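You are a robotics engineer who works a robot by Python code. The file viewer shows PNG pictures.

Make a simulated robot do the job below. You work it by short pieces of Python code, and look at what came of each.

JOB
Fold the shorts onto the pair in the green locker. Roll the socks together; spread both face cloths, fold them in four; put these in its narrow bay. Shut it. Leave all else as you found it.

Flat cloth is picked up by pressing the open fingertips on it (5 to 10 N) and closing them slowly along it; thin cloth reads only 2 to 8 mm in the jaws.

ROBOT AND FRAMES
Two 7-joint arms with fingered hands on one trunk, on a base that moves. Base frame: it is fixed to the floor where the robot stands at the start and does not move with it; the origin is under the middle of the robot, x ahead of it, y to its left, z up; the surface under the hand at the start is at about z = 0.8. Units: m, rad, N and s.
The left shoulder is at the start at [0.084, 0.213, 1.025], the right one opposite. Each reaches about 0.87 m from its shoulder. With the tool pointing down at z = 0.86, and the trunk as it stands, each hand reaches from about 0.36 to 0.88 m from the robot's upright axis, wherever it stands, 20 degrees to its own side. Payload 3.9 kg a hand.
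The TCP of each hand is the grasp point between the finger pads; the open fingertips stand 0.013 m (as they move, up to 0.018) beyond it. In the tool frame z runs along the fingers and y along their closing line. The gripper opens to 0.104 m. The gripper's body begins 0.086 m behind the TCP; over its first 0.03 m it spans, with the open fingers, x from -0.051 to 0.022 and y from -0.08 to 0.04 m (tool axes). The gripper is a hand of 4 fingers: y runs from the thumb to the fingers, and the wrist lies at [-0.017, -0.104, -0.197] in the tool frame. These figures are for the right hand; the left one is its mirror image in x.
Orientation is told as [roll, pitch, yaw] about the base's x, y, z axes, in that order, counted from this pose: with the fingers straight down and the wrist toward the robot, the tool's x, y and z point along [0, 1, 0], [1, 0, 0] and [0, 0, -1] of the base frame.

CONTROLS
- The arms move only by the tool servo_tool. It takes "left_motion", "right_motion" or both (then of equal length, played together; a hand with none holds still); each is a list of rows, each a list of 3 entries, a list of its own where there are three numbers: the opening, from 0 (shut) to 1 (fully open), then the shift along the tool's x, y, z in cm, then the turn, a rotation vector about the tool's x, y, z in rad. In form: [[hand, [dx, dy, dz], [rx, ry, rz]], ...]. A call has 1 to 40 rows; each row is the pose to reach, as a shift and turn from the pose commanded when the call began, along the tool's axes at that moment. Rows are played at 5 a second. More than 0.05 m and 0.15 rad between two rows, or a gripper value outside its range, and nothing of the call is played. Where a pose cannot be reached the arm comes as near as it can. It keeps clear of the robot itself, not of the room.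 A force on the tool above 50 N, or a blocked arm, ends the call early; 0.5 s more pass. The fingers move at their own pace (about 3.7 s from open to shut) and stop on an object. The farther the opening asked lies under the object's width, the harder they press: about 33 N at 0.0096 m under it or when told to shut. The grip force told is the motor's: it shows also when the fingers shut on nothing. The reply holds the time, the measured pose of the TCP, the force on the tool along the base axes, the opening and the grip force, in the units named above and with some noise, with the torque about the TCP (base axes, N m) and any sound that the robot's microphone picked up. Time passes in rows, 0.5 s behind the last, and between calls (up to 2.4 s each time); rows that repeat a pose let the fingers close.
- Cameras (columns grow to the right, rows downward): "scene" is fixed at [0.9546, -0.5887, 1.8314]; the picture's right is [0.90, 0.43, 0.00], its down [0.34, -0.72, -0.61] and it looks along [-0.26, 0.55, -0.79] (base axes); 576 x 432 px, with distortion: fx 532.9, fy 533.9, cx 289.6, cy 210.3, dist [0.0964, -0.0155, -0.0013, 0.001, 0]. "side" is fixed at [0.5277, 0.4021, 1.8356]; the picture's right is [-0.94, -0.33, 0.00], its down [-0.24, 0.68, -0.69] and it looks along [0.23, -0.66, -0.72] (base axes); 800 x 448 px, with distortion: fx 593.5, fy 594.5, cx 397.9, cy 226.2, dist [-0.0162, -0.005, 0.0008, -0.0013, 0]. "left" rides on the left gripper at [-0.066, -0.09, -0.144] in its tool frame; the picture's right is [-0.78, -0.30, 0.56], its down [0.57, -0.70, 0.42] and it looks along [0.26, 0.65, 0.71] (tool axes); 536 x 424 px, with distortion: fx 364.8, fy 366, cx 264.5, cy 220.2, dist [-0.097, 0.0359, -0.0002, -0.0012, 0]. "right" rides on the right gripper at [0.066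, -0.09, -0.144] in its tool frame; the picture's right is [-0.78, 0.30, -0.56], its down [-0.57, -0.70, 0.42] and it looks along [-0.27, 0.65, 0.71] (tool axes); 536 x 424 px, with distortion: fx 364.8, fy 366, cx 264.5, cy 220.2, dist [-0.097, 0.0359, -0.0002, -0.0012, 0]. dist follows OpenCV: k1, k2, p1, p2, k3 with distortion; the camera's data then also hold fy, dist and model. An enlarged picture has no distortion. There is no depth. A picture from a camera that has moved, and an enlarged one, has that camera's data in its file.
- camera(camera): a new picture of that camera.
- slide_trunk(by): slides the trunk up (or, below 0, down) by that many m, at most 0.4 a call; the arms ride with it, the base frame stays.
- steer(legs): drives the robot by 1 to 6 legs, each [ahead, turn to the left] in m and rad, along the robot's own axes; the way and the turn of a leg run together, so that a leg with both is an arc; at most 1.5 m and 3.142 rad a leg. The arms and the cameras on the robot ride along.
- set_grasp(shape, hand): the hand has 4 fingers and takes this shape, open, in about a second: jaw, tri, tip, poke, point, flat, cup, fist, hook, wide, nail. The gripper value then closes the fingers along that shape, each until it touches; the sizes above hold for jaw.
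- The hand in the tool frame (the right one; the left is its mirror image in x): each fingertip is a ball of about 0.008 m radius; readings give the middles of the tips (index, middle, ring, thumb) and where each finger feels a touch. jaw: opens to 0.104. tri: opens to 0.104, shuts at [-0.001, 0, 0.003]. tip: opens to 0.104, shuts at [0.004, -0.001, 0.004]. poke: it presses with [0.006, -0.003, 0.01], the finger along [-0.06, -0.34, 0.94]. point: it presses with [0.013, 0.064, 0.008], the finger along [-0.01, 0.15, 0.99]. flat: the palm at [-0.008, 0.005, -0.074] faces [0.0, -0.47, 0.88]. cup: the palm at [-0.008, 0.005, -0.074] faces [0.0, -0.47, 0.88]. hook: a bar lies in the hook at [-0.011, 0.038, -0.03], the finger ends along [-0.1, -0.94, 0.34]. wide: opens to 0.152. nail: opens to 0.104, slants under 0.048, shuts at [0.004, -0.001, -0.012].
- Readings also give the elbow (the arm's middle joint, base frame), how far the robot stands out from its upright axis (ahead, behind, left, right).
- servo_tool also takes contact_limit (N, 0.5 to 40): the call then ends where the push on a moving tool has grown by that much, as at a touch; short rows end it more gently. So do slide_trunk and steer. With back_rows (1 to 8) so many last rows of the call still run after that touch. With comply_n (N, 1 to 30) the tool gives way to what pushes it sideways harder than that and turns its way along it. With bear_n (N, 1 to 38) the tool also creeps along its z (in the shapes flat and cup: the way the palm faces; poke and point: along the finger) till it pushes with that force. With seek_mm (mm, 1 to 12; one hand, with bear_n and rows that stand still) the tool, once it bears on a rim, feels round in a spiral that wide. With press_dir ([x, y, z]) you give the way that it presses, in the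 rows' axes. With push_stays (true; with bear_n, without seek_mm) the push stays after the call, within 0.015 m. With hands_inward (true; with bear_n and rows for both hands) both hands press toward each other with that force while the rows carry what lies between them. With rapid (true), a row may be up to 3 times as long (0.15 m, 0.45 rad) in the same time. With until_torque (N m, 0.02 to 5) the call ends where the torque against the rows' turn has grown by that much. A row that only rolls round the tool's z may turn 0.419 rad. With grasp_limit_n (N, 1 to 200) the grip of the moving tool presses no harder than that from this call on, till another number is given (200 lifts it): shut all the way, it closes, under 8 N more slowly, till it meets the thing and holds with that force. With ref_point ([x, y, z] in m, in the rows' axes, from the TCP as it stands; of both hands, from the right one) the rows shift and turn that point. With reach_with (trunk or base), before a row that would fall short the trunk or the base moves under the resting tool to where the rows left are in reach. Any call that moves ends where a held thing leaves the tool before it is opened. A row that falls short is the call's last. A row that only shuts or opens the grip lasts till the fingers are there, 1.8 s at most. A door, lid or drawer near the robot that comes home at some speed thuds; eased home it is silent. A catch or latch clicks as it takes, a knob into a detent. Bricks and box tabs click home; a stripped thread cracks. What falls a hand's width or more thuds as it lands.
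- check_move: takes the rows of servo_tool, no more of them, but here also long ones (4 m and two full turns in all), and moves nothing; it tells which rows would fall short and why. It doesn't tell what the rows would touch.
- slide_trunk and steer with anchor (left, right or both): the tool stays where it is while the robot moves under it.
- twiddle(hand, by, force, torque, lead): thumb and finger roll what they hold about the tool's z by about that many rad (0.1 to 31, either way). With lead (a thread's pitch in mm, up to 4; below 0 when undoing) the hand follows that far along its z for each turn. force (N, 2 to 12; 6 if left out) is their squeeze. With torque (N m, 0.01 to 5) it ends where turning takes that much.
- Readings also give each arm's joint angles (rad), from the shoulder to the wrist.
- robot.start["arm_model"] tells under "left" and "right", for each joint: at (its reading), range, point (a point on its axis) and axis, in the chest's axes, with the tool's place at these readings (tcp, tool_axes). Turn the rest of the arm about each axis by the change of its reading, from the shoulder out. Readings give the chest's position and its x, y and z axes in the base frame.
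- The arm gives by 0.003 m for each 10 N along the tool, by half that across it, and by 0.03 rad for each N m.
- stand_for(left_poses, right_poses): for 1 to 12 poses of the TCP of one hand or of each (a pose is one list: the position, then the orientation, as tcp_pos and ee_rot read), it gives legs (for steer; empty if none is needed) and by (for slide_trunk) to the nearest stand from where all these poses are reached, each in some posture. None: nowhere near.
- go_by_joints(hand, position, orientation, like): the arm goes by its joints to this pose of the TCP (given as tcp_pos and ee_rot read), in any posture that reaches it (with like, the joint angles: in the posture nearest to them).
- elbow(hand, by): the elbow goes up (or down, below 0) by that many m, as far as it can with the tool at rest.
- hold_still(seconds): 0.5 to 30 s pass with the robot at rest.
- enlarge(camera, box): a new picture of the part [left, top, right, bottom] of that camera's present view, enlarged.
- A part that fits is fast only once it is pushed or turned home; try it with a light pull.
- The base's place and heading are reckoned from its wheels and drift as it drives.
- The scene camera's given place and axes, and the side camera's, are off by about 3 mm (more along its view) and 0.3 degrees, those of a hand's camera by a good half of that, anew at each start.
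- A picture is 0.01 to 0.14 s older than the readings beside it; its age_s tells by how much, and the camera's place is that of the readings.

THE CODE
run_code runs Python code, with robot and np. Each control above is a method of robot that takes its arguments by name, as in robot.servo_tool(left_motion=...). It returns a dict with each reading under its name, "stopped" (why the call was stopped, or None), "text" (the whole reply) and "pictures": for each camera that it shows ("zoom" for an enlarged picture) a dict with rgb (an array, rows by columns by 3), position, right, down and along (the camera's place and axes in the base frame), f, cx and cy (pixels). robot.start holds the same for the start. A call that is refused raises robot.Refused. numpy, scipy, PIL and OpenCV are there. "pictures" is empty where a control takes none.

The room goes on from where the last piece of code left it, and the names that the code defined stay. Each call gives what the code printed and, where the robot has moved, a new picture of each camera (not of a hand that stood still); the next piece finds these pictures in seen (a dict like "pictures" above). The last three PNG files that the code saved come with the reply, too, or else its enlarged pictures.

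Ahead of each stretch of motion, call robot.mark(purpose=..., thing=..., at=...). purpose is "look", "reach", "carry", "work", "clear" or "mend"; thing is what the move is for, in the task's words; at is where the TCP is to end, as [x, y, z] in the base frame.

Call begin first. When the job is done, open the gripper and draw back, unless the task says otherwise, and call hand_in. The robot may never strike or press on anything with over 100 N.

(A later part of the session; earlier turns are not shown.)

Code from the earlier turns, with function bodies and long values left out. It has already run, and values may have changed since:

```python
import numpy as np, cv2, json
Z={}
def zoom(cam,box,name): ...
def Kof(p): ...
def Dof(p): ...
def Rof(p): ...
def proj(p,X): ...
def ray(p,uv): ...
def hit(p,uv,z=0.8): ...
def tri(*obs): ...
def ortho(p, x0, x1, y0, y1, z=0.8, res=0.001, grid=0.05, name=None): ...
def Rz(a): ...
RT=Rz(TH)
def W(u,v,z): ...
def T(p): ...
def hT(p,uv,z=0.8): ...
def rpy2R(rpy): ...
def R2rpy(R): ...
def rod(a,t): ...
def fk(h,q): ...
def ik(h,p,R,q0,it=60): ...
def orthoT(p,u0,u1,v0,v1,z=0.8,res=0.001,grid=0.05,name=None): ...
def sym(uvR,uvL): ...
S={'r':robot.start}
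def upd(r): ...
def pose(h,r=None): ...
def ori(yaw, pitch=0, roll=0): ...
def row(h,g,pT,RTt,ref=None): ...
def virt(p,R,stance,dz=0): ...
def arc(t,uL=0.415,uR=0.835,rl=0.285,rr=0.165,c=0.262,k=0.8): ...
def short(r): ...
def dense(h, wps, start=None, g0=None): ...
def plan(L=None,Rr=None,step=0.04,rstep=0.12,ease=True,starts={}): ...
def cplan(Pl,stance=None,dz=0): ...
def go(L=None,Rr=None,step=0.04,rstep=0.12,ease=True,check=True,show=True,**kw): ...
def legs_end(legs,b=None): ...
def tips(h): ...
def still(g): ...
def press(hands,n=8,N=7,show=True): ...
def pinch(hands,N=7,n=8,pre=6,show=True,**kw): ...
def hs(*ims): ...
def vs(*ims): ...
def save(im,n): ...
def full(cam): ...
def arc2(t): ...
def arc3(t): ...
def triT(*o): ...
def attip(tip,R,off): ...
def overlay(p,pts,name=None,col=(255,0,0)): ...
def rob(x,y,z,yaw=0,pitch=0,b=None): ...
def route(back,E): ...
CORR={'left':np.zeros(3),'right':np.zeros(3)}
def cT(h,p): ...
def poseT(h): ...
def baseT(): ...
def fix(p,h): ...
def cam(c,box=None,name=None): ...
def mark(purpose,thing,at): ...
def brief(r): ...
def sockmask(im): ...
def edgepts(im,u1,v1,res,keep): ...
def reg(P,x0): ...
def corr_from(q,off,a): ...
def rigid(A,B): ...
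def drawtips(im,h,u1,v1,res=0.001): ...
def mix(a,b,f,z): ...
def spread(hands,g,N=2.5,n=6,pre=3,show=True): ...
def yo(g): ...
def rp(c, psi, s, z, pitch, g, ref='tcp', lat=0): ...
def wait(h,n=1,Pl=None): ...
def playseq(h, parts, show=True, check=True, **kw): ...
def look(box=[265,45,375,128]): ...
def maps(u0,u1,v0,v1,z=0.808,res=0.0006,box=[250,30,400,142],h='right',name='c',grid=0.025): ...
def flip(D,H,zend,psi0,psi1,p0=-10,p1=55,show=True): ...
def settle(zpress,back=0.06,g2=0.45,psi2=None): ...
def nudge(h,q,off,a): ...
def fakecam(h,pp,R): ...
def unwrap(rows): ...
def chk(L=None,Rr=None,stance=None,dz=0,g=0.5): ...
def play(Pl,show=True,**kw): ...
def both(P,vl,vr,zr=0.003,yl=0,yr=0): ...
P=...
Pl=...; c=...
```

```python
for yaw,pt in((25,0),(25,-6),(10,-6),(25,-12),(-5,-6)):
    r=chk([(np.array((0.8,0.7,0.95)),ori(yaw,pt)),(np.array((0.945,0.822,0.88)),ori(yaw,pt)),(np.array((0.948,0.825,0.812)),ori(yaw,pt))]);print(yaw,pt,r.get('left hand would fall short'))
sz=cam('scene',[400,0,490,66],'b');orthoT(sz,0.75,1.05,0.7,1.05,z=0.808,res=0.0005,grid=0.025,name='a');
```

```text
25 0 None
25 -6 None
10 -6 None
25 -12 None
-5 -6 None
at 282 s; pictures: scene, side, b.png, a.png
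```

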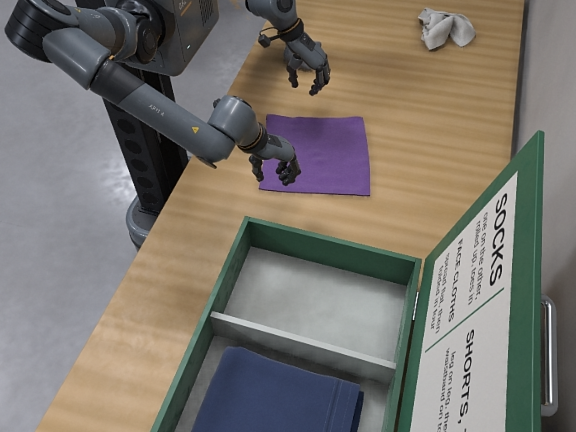

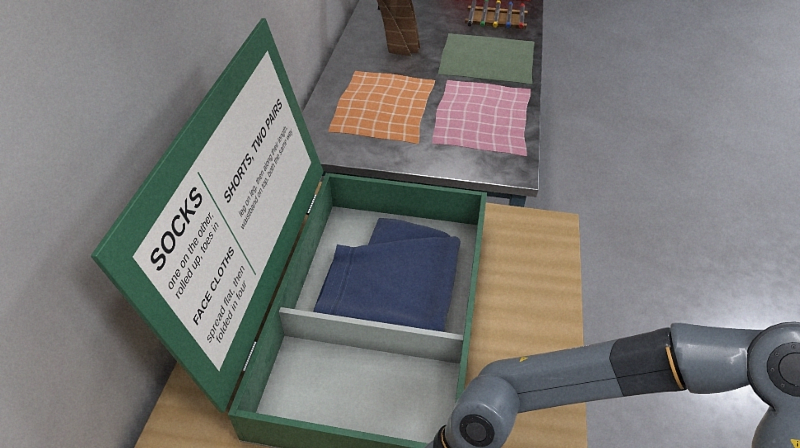

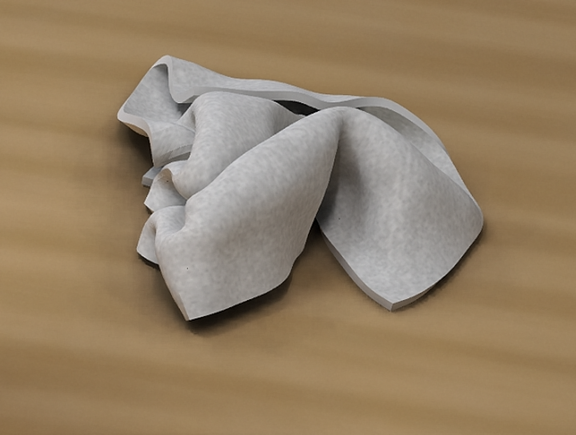

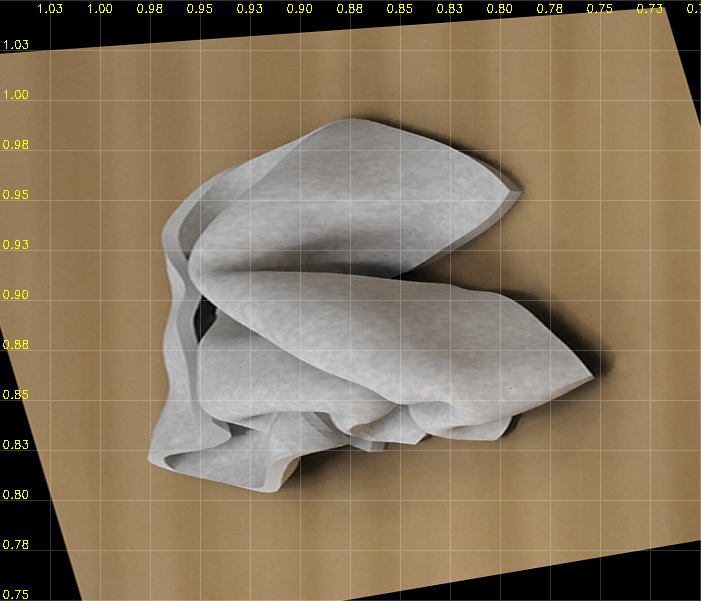

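```python
for yaw in(-65,-55,-45,-35,-20):
    L=[((0.70,0.52,0.98),ori(yaw*0.3,4),0.3),((0.88,0.75,0.95),ori(yaw*0.9,0),0.28),((0.952,0.803,0.87),ori(yaw,0),0.28)]
    c=cplan(plan(L+[((0.955,0.806,0.808),ori(yaw,0),0.28)],None));print(yaw,c)
    if not c:break
Rr=[((0.64,0.1,0.98),ori(42,5),0.3),((0.68,0.22,1.0),ori(45,0),0.3),((0.69,0.36,0.99),ori(50,0),0.3)]
mark('reach','face cloths',(0.955,0.806,0.812))
go(L,Rr,step=0.04)
cam('left',[150,130,420,400],'a')
save(drawtips(orthoT(cam('left'),0.8,1.05,0.7,1.0,z=0.806,res=0.0005,grid=0.025),'left',1.05,1.0,0.0005),'b')
```

```text
-65 L:row 15, 16, 17, 18, 19, 20 (row 15: the arm is stretched; short by 0.04 m and 0.035 rad; no clear posture reac
-55 L:row 15, 16, 17, 18, 19, 20 (row 15: the arm is stretched; short by 0.023 m and 0.017 rad; no clear posture rea
-45 L:row 15, 16, 17, 18, 19, 20 (row 15: the arm is stretched; short by 0.005 m and 0.0 rad; no clear posture reach
-35 L:row 16, 17, 18, 19, 20 (row 16: the arm is stretched; short by 0.023 m and 0.017 rad; no clear posture reaches
-20 L:row 17, 18, 19, 20 (row 17: the arm is stretched; short by 0.027 m and 0.0 rad; no clear posture reaches the l
Traceback (most recent call last):
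  File "code92", line 8, in <module>
    go(L,Rr,step=0.04)
    ~~^^^^^^^^^^^^^^^^
  File "code10", line 58, in go
    if c: raise RuntimeError('not played: '+c)
          ^^^^^^^^^^^^^^^^^^^^^^^^^^^^^^^^^^^^
RuntimeError: not played: L:row 17, 18, 19 (row 17: the arm is stretched; short by 0.005 m and 0.0 rad; no clear posture reaches the last
at 282 s; pictures: scene, side
```

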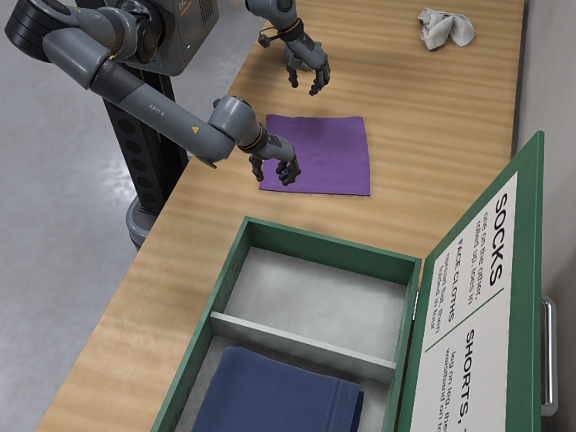

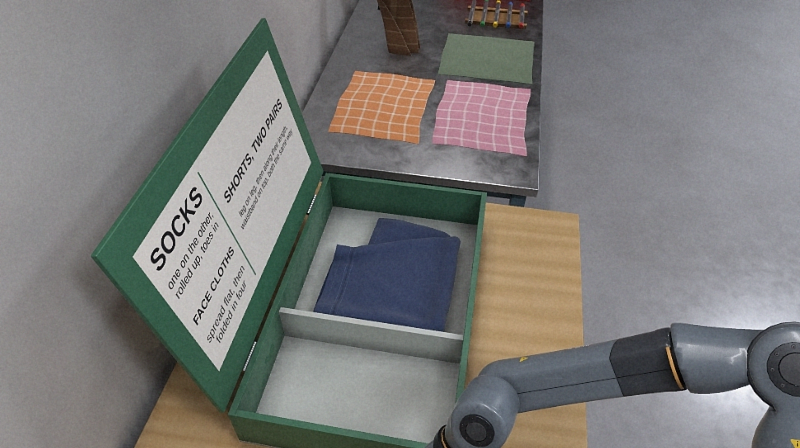

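```python
for yaw,pt in((-10,-5),(0,-5),(10,-5),(0,-8),(10,-8)):
    L=[((0.70,0.52,0.98),ori(yaw,4),0.33),((0.88,0.76,0.94),ori(yaw,pt),0.33),((0.948,0.818,0.86),ori(yaw,pt),0.33)]
    c=cplan(plan(L+[((0.952,0.82,0.806),ori(yaw,pt),0.33)],None));print(yaw,pt,c)
    if not c:break
if not c:
    mark('reach','face cloths',(0.951,0.82,0.812))
    go(L,Rr,step=0.04)
    cam('left',[150,130,420,400],'a')
    save(drawtips(orthoT(cam('left'),0.8,1.05,0.7,1.0,z=0.806,res=0.0005,grid=0.025),'left',1.05,1.0,0.0005),'b')
```

```text
-10 -5 L:row 20 (row 20: the arm is stretched; short by 0.006 m and 0.0 rad; the last pose is in reach with the trunk m
0 -5 
t=286.1 stopped=None
L uvz [0.9406 0.8124 0.8722] rpy [-0.3 -5.   0.1] F [0.9 0.4 0. ] w 0.0351 gf 0.0 elbow [0.49 0.78 1.16]
R uvz [0.6862 0.3203 0.9926] rpy [-0.1  0.  48.8] F [-0.   0.5  0.2] w 0.0303 gf 0.0 elbow [0.38 0.   1.25]
base 0.151 0.401 -1.5 chest z 1.113
right hand out of reach, approached as far as the arm can: row 17 (row 17: joint 1, 2 at its end (1 is at the shoulder); short by 0.021 m and 0.017 rad)
at 286 s; pictures: scene, right, left, side, a.png, b.png
```

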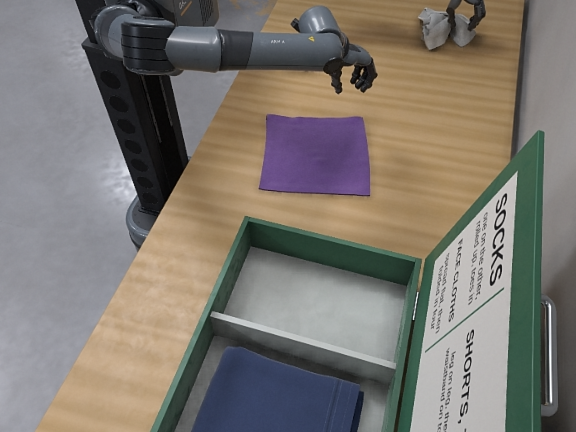

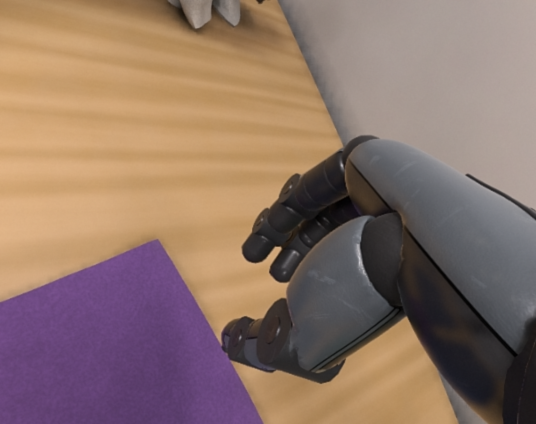

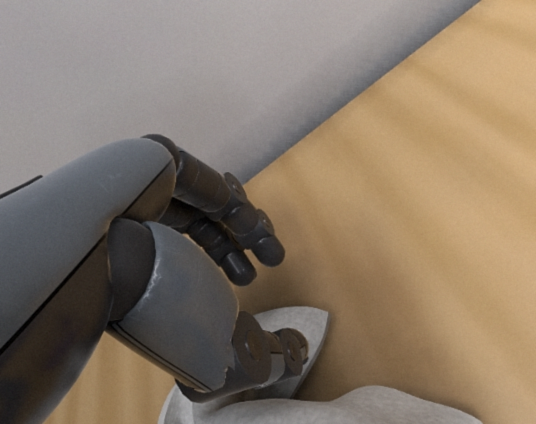

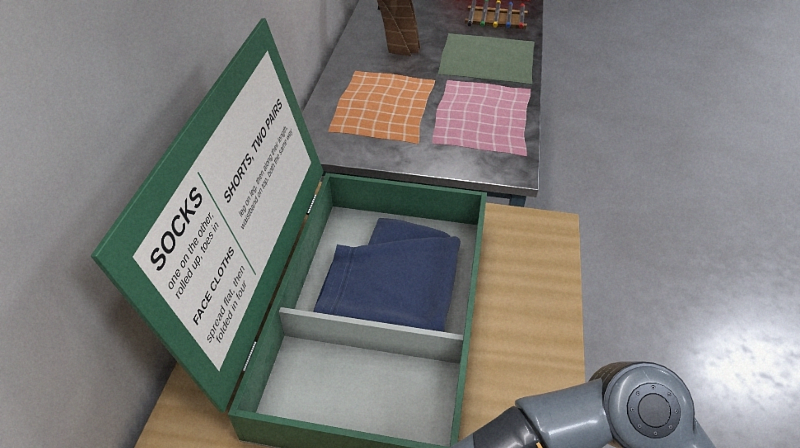

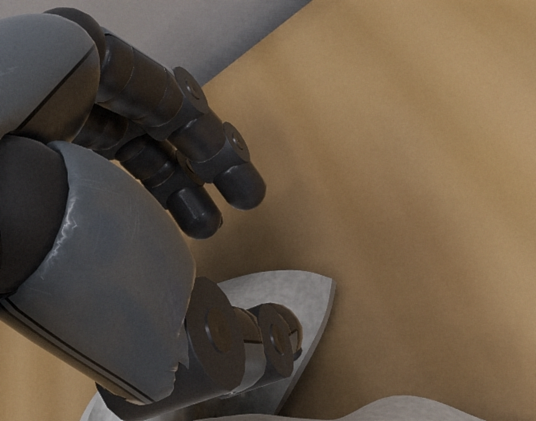

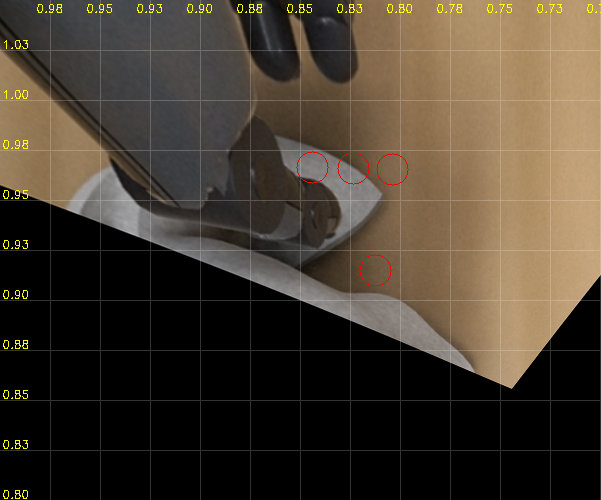

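```python
mark('reach','face cloths',poseT('right')[0])
r=upd(robot.elbow(hand='right',by=-0.15));brief(r)
for yaw,pt in((0,-5),(5,-6),(10,-7),(10,-9)):
    L=[((0.949,0.829,0.845),ori(yaw,pt),0.33),((0.95,0.831,0.82),ori(yaw,pt),0.33)]
    c=cplan(plan(L+[((0.95,0.831,0.805),ori(yaw,pt),0.33)],None));print(yaw,pt,c)
    if not c:break
if not c:
    mark('reach','face cloths',(0.95,0.831,0.812))
    go(L,step=0.02,show=False)
    mark('work','face cloths',(0.95,0.831,0.812))
    pinch(['left'],N=5,pre=4,n=6)
    cam('scene',[400,0,490,66],'b');
```

```text
t=286.6 stopped=None
L uvz [0.9411 0.8122 0.8719] rpy [-0.2 -5.   0.1] F [0.1 0.4 0.1] w 0.0351 gf 0.2 elbow [0.49 0.78 1.16]
R uvz [0.6863 0.3204 0.9925] rpy [-0.1  0.  48.9] F [0.3 0.5 0.4] w 0.0303 gf 0.1 elbow [0.38 0.   1.25]
base 0.151 0.401 -1.5 chest z 1.112
right hand out of reach, approached as far as the arm can: row 1
0 -5 
t=293.0 stopped=None
L uvz [0.9515 0.8315 0.8102] rpy [ 0.1 -5.3 -0.1] F [1.2 0.7 5.3] w 0.0069 gf 32.8 elbow [0.51 0.75 1.09]
R uvz [0.6858 0.3201 0.9928] rpy [-0.1  0.  48.9] F [-0.   0.5  0.1] w 0.0303 gf 0.1 elbow [0.38 0.   1.25]
base 0.151 0.401 -1.5 chest z 1.112
at 293 s; pictures: scene, left, side, b.png
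```

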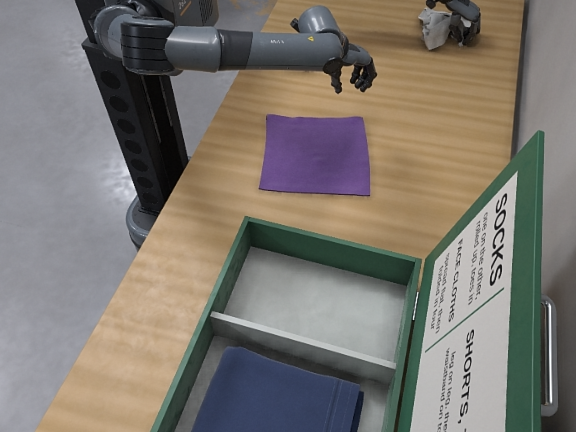

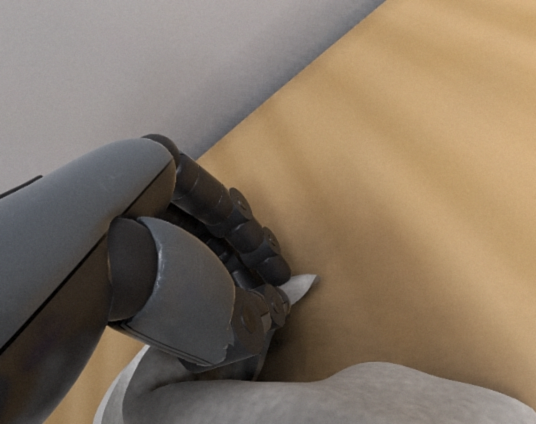

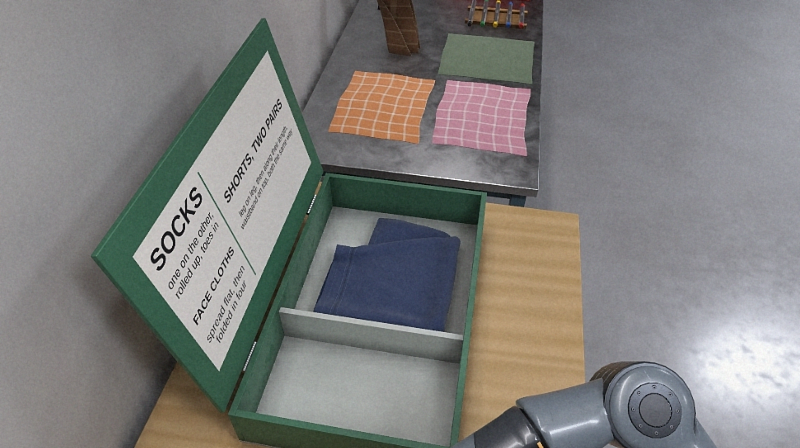

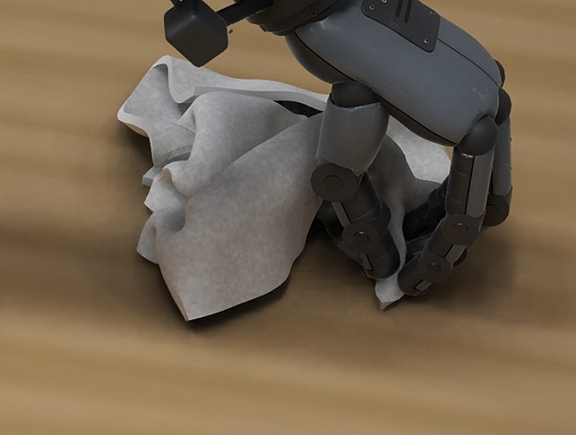

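```python
print(S['r']['right_joint angles'],S['r']['left_joint angles'])
mark('work','face cloths',(0.87,0.56,0.84))
go([((0.95,0.825,0.835),ori(0,-5),0),((0.92,0.72,0.842),ori(-3,-3),0),((0.87,0.565,0.842),ori(-5,0),0)],step=0.028)
sz=cam('scene',[350,0,490,105],'b');orthoT(sz,0.65,1.05,0.45,0.95,z=0.808,res=0.0007,grid=0.025,name='a');
```

```text
[-1.164, 2.56, 1.196, 1.651, -0.888, 0.681, 2.819] [1.297, 0.853, -1.646, 0.602, 1.972, -0.517, -0.056]
t=296.1 stopped=None
L uvz [0.8698 0.565  0.8393] rpy [-0.2  0.1 -5.2] F [0.4 0.4 0.3] w 0.0036 gf 32.9 elbow [0.5  0.75 1.2 ]
R uvz [0.6864 0.3202 0.9925] rpy [-0.1  0.  48.9] F [-0.   0.5 -0.1] w 0.0303 gf 0.0 elbow [0.38 0.   1.25]
base 0.151 0.401 -1.5 chest z 1.111
at 296 s; pictures: scene, left, side, b.png, a.png
```

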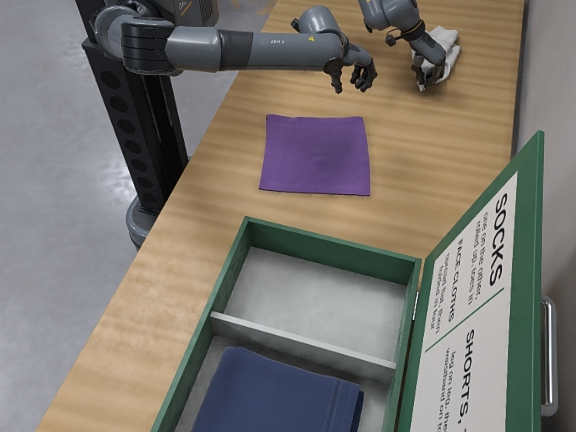

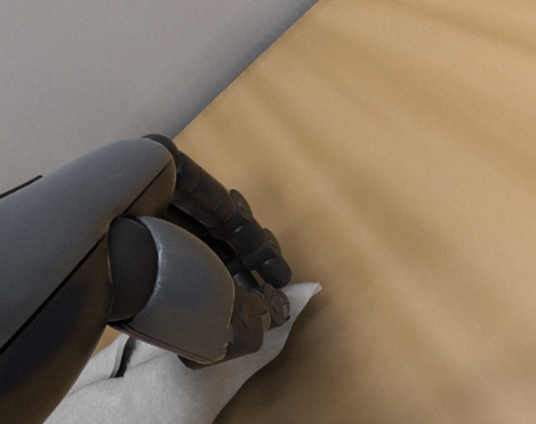

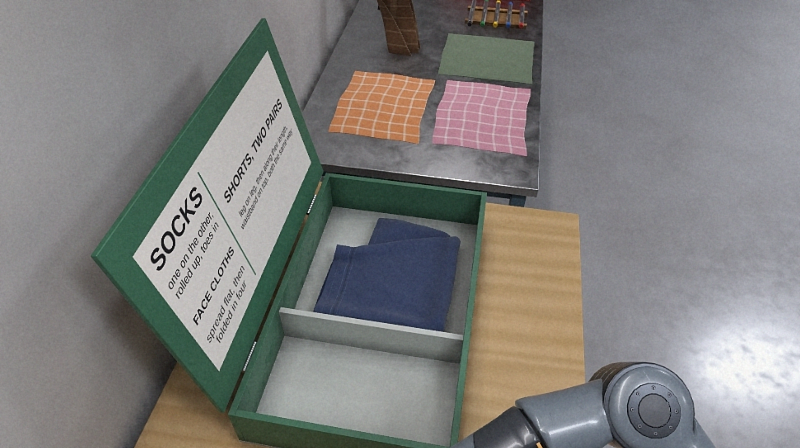

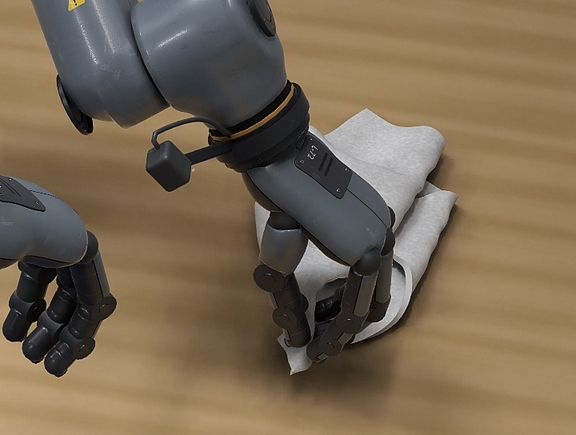

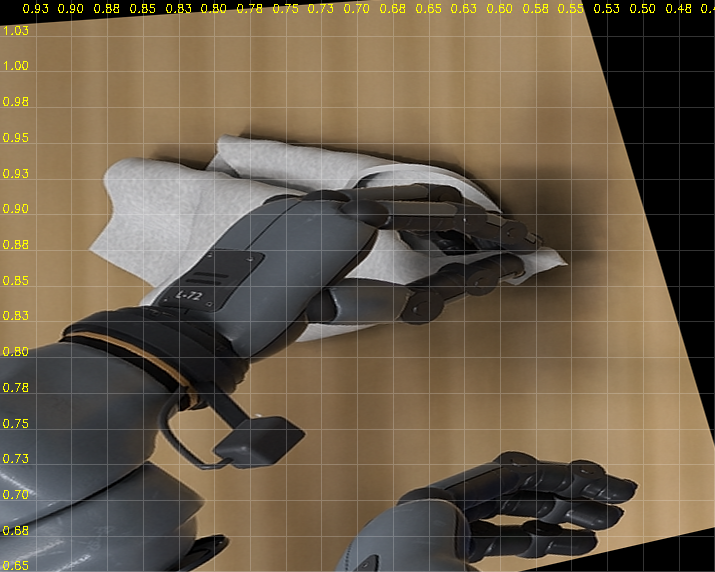

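```python
mark('work','face cloths',(0.82,0.495,0.82))
playseq('left',[([((0.845,0.53,0.835),ori(-8),0),((0.82,0.495,0.82),ori(-12),0)],0.025,0.1,1),
 ([((0.82,0.495,0.82),ori(-12),0.33)],0.02,0.1,4),
 ([((0.82,0.497,0.86),ori(-12),0.33),((0.78,0.62,0.96),ori(0),0.33),((0.72,0.75,0.96),ori(10),0.33)],0.04,0.12,1)])
sz=cam('scene',[350,0,490,125],'b');
save(hs(orthoT(sz,0.65,1.0,0.42,0.9,z=0.808,res=0.0007,grid=0.025),orthoT(cam('left'),0.65,1.0,0.42,0.9,z=0.808,res=0.0007,grid=0.025)),'a')
```

```text
t=301.3 stopped=None
L uvz [0.7197 0.7493 0.9605] rpy [ 0.3  0.1 10.1] F [-0.1  0.1  0.3] w 0.0324 gf 0.1 elbow [0.3  0.88 1.23]
R uvz [0.6866 0.3201 0.9923] rpy [-0.1  0.  48.9] F [0.3 0.3 0.3] w 0.0303 gf 0.0 elbow [0.38 0.   1.25]
base 0.151 0.401 -1.5 chest z 1.112
at 301 s; pictures: scene, left, side, b.png, a.png
```

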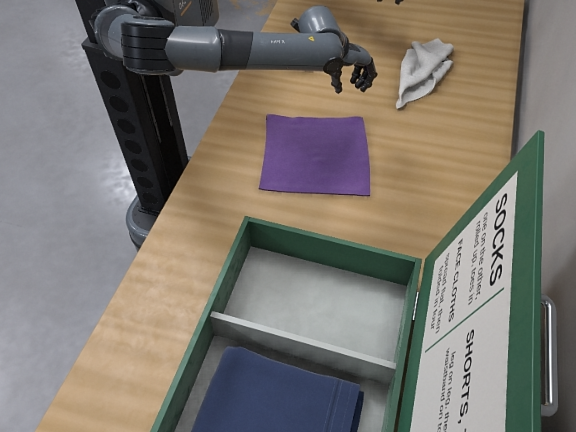

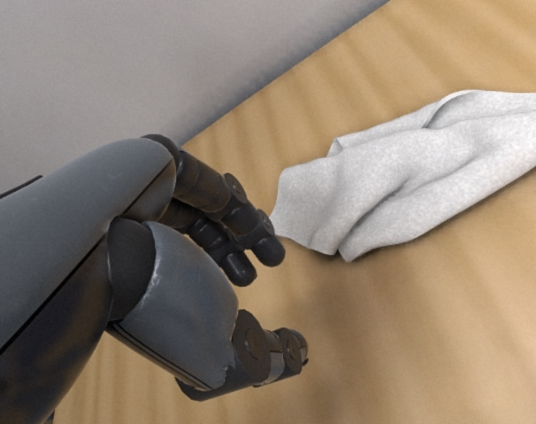

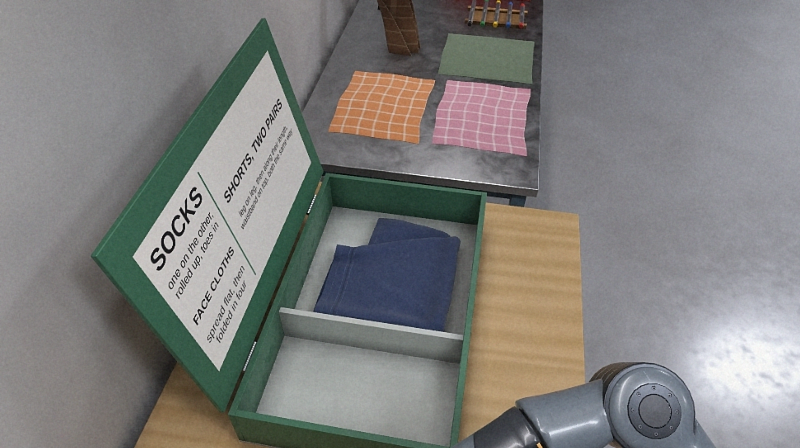

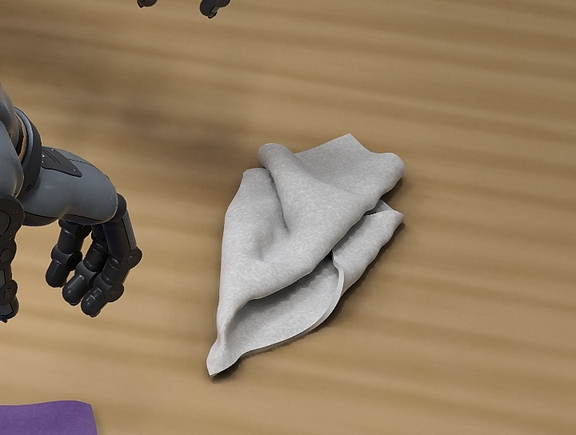

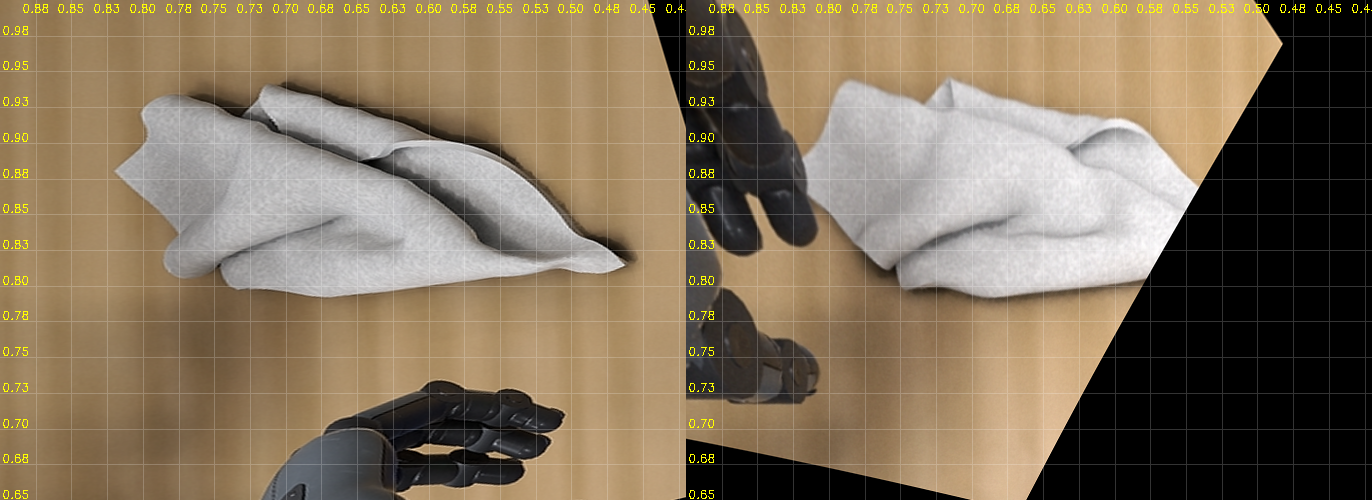

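```python
cam('left',[300,170,450,290],'a');cam('left',[260,60,536,290],'b');cam('scene',[392,35,460,86],'c');
```

```text
at 301 s; pictures: a.png, b.png, c.png
```

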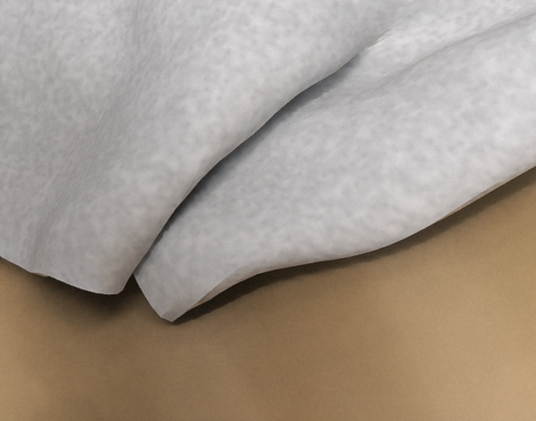

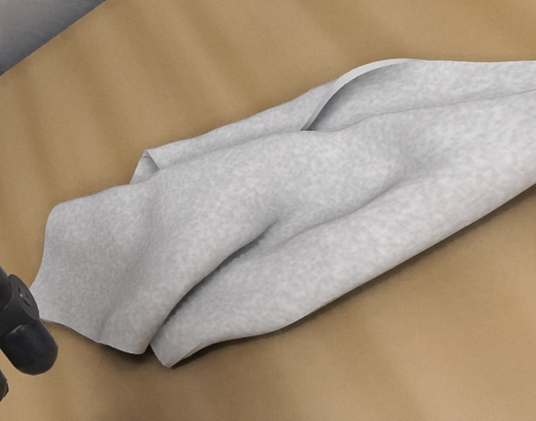

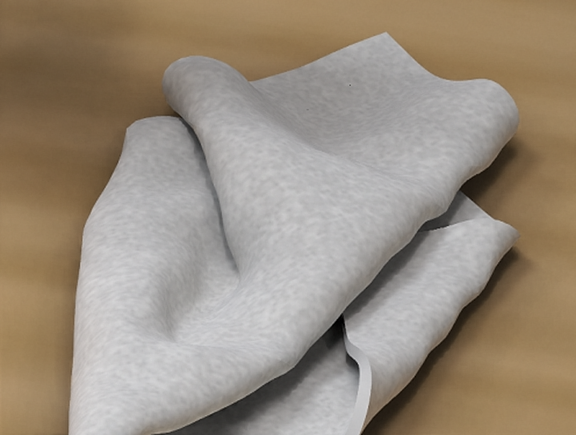

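```python
def chestT():
    b=baseT();return np.array([b[0],b[1],S['r']['chest position'][2]]),Rz(b[2])
def ikT(h,p,R,q0):
    c,Rc=chestT();q,e=ik(h,Rc.T@(np.array(p)-c),Rc.T@R,q0,150);pts=fk(h,q)[2];return q,e,(pts@Rc.T+c)
def toBase(h,p,R):
    c=CORR[h];q=Rz(-c[2])@(np.array(p,float)-[c[0],c[1],0]);return (RT@q).tolist(),R2rpy(RT@Rz(-c[2])@R).tolist()
tp=np.array([0.805,0.46,0.93]);tR=ori(15)
q,e,pts=ikT('right',tp,tR,[1.3,0.7,-1.3,1.0,1.8,-0.7,0.2]);print(q,e,pts[3])
q0=np.array(S['r']['right_joint angles']);c,Rc=chestT()
for f in np.linspace(0,1,6):
    a=fk('right',q0+(q-q0)*f);print(round(f,1),Rc@a[0]+c,Rc@a[2][3]+c)
pos,o=toBase('right',tp,tR)
mark('reach','face cloths',(0.822,0.488,0.815))
try:
    r=upd(robot.go_by_joints(hand='right',position=pos,orientation=o,like=q.tolist()));brief(r);print(r['right_joint angles'])
except robot.Refused as e: print('refused',e)
```

```text
[ 1.7029  0.6127 -1.628   1.5697  1.1554 -0.9628  1.2404] 2.17277272730822e-06 [0.5158 0.1276 1.1861]
0.0 [0.6875 0.3188 0.9929] [ 0.3835 -0.0003  1.2527]
0.2 [0.7764 0.1211 1.1777] [ 0.2734 -0.0626  1.2634]
0.4 [ 0.7932 -0.0702  1.2322] [ 0.2361 -0.1072  1.1733]
0.6 [ 0.8782 -0.0379  1.1136] [ 0.3177 -0.0972  1.0833]
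0.8 [0.9182 0.2598 1.0095] [ 0.4494 -0.0122  1.088 ]
1.0 [0.805 0.46  0.93 ] [0.5158 0.1276 1.1861]
t=307.0 stopped=None
L uvz [0.7199 0.7489 0.9605] rpy [ 0.3  0.1 10.1] F [ 0.4 -0.1  0.7] w 0.0324 gf 0.1 elbow [0.3  0.88 1.22]
R uvz [0.8046 0.46   0.9304] rpy [-0.3  0.  15.1] F [-0.1  0.3  0.3] w 0.0303 gf 0.1 elbow [0.52 0.13 1.18]
base 0.151 0.401 -1.5 chest z 1.112
[1.676, 0.614, -1.595, 1.567, 1.136, -0.986, 1.22]
at 307 s; pictures: scene, right, side
```

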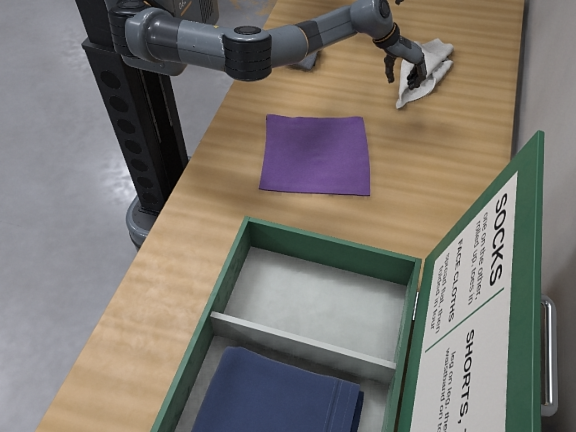

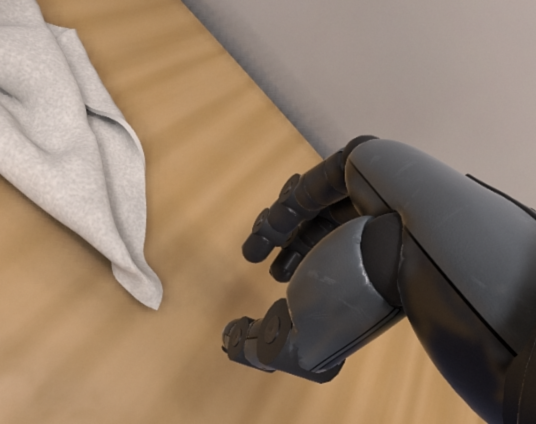

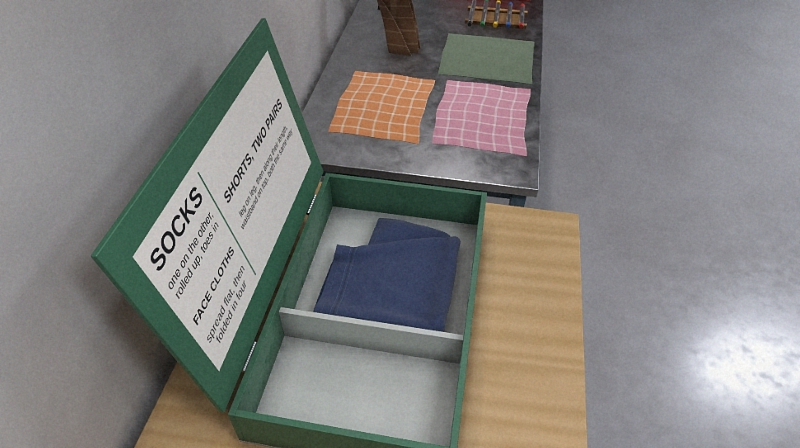

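```python
pr=cam('right');print([hT(pr,(157,310),z) for z in(0.806,0.815)],hT(pr,(135,280),0.812))
t=hT(pr,(135,280),0.812)
mark('reach','face cloths',(0.80,0.703,0.812))
go([((0.785,0.715,0.9),ori(15),0.27),((0.80,0.703,0.855),ori(15),0.27)],[((t[0]-0.004,t[1]-0.006,0.885),ori(5),0.33),((t[0],t[1],0.855),ori(0),0.33)],step=0.03)
save(hs(drawtips(orthoT(cam('left'),0.72,0.95,0.6,0.85,z=0.808,res=0.0005,grid=0.025),'left',0.95,0.85,0.0005),drawtips(orthoT(cam('right'),0.72,0.95,0.4,0.65,z=0.812,res=0.0005,grid=0.025),'right',0.95,0.65,0.0005)),'b')
```

```text
[array([0.8147, 0.4795, 0.806 ]), array([0.8109, 0.4802, 0.815 ])] [0.816  0.5072 0.812 ]
t=308.8 stopped=None
L uvz [0.8004 0.7033 0.8554] rpy [ 0.   0.  14.9] F [0.4 0.1 0.5] w 0.0282 gf 0.1 elbow [0.42 0.84 1.21]
R uvz [0.8165 0.5076 0.8542] rpy [ 0.3  0.3 -0.1] F [0.1 0.4 0.5] w 0.0327 gf 0.0 elbow [0.52 0.2  1.13]
base 0.151 0.401 -1.5 chest z 1.113
at 309 s; pictures: scene, right, left, side, b.png
```

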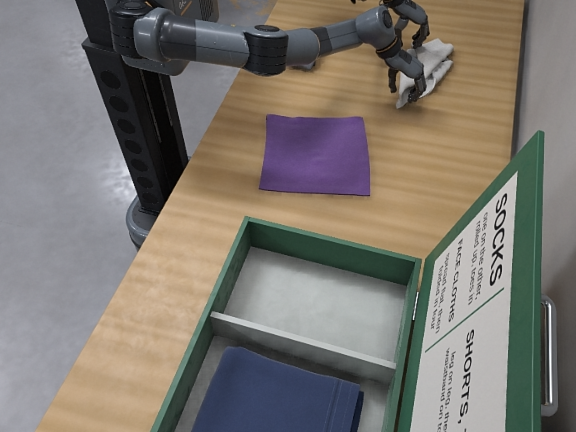

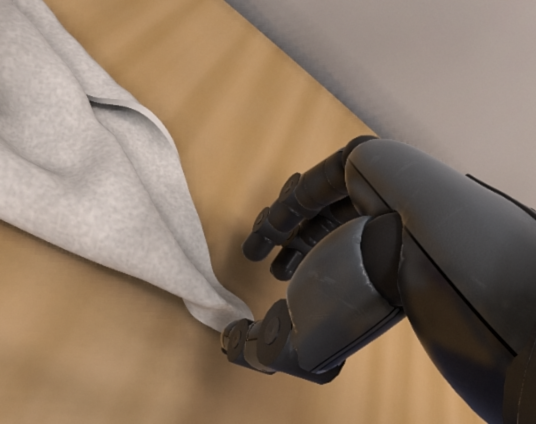

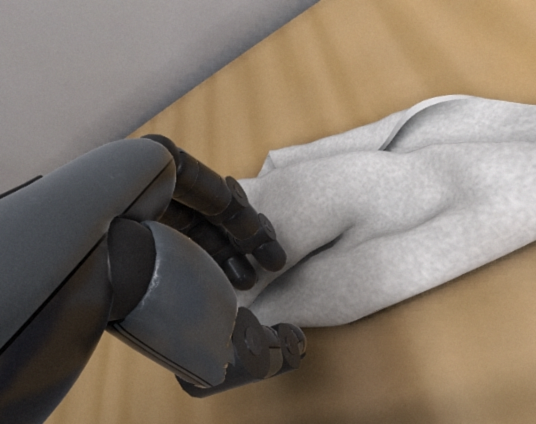

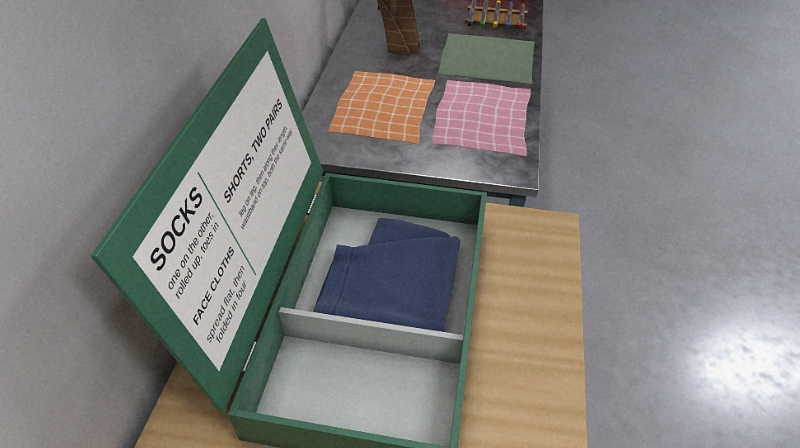

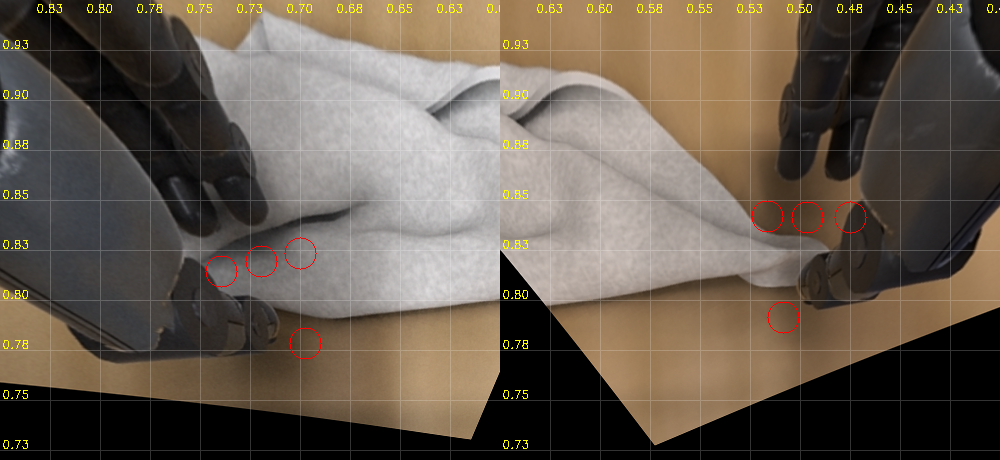

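```python
go([((0.797,0.702,0.821),ori(15,-4),0.27)],[((0.818,0.507,0.823),ori(0),0.33)],step=0.02,show=False)
mark('work','face cloths',(0.797,0.702,0.812))
pinch(['left','right'],N=5,pre=5,n=6)
mark('work','face cloths',(0.8,0.70,1.14))
go([((0.797,0.702,0.85),ori(13,-3),0),((0.81,0.70,0.98),ori(6),0),((0.80,0.70,1.14),ori(0),0)],[((0.818,0.506,0.853),ori(0),0),((0.81,0.50,0.98),ori(0),0),((0.80,0.498,1.14),ori(0),0)],step=0.03)
cam('scene',[330,0,490,120],'b');
```

```text
t=313.7 stopped=None
L uvz [0.7971 0.7013 0.8148] rpy [-0.3 -4.6 14.9] F [1.6 1.4 4.7] w 0.0048 gf 33.1 elbow [0.42 0.84 1.19]
R uvz [0.8179 0.5066 0.8162] rpy [ 0.1 -0.6 -0.1] F [1.  0.7 6.1] w 0.0060 gf 32.8 elbow [0.52 0.21 1.11]
base 0.151 0.401 -1.5 chest z 1.113
right_touch: [[0.0118, 0.0115, 0.0124], -, -, -]
t=314.6 stopped=stopped in row 3 (left hand): the held thing left the tool; the commanded pose is now the measured one
L uvz [0.798  0.7018 0.8705] rpy [-0.1 -1.9 11.8] F [-0.2  0.1  0.5] w 0.0000 gf 9.9 elbow [0.4  0.85 1.21]
R uvz [0.817  0.5051 0.8746] rpy [-0.1  0.  -0.1] F [-0.4  0.8  0.4] w 0.0057 gf 33.4 elbow [0.52 0.2  1.14]
base 0.151 0.401 -1.5 chest z 1.113
stopped in row 3 (left hand): the held thing left the tool; the commanded pose is now the measured one
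at 315 s; pictures: scene, right, left, side, b.png
```

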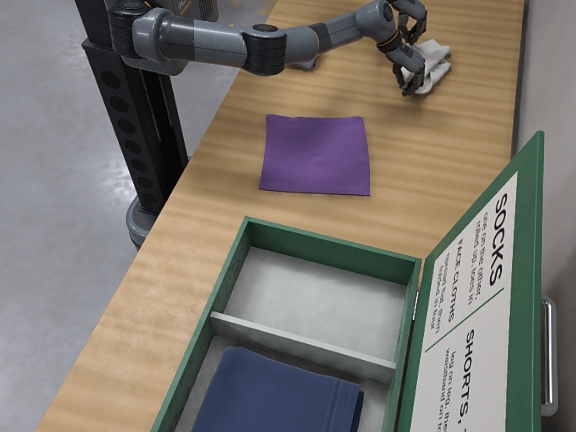

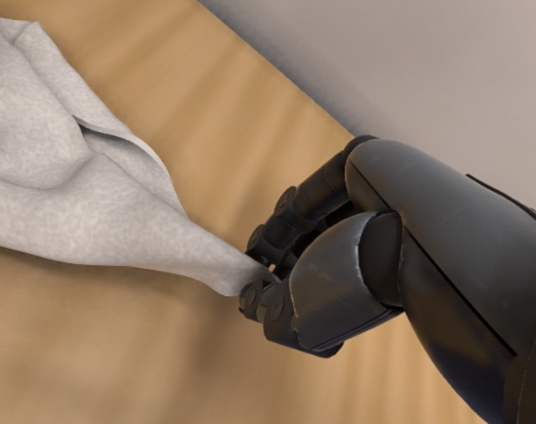

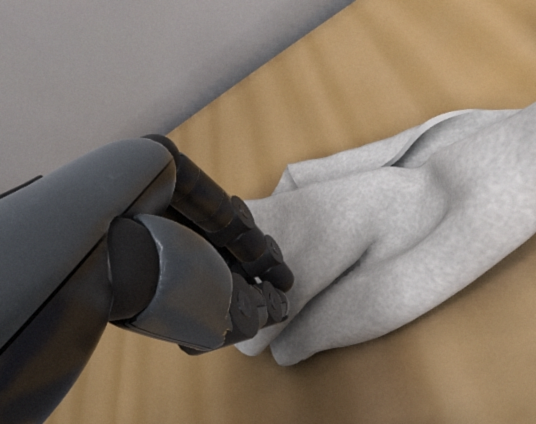

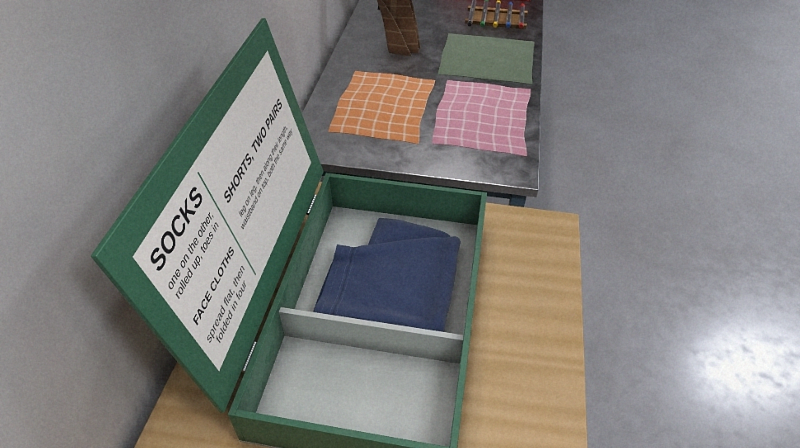

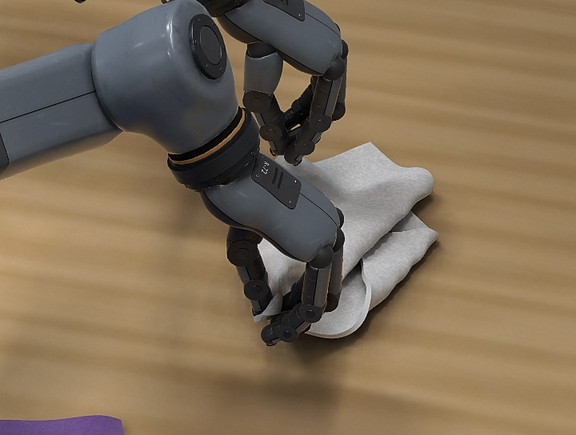

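```python
pl=cam('left');cam('left',[220,200,440,400],'a')
save(hs(*[drawtips(orthoT(pl,0.72,0.95,0.6,0.85,z=z,res=0.0005,grid=0.025),'left',0.95,0.85,0.0005) for z in(0.805,0.82)]),'b')
```

```text
at 317 s; pictures: a.png, b.png
```

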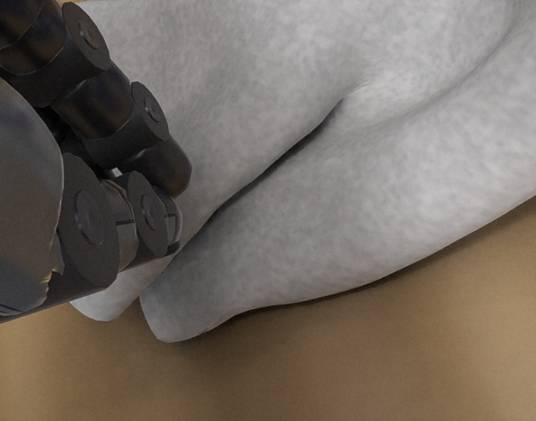

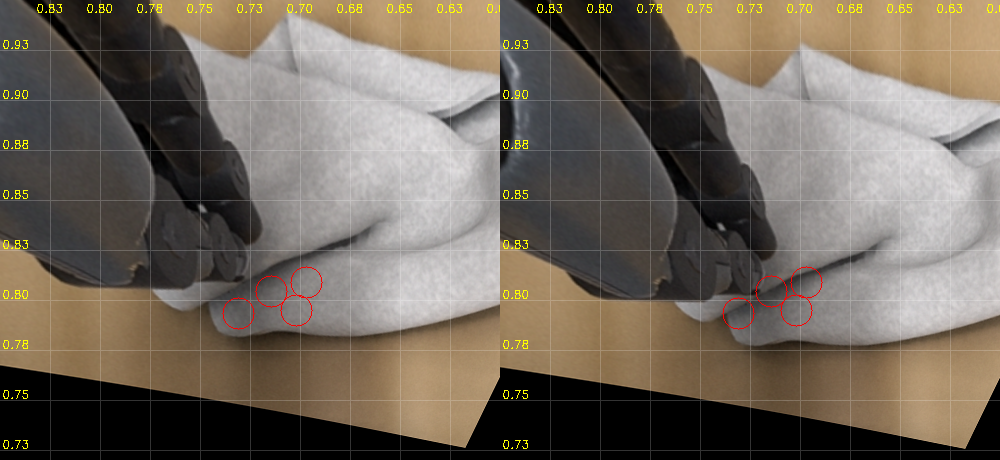

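```python
L=[((0.75,0.73,0.93),ori(5,-5,-8),0.2),((0.68,0.76,1.0),ori(-10,-20,-25),0.45),((0.64,0.76,1.04),ori(-20,-30,-40),0.55)]
Rr=[((0.82,0.53,0.98),ori(0),0),((0.81,0.54,1.12),ori(5,-5),0),((0.78,0.52,1.215),ori(10,-10),0)]
mark('mend','face cloths',Rr[-1][0])
go(L,Rr,step=0.03)
cam('scene',[330,0,490,120],'b');
```

```text
t=320.0 stopped=None
L uvz [0.6408 0.7597 1.0392] rpy [-39.8 -30.  -20.1] F [-0.1  0.2  0. ] w 0.0561 gf 0.0 elbow [0.19 0.89 1.14]
R uvz [0.7803 0.5214 1.214 ] rpy [  0.2 -10.    9.9] F [ 0.2  1.  -0.2] w 0.0033 gf 33.1 elbow [0.49 0.19 1.28]
base 0.151 0.401 -1.5 chest z 1.113
at 320 s; pictures: scene, right, left, side, b.png
```

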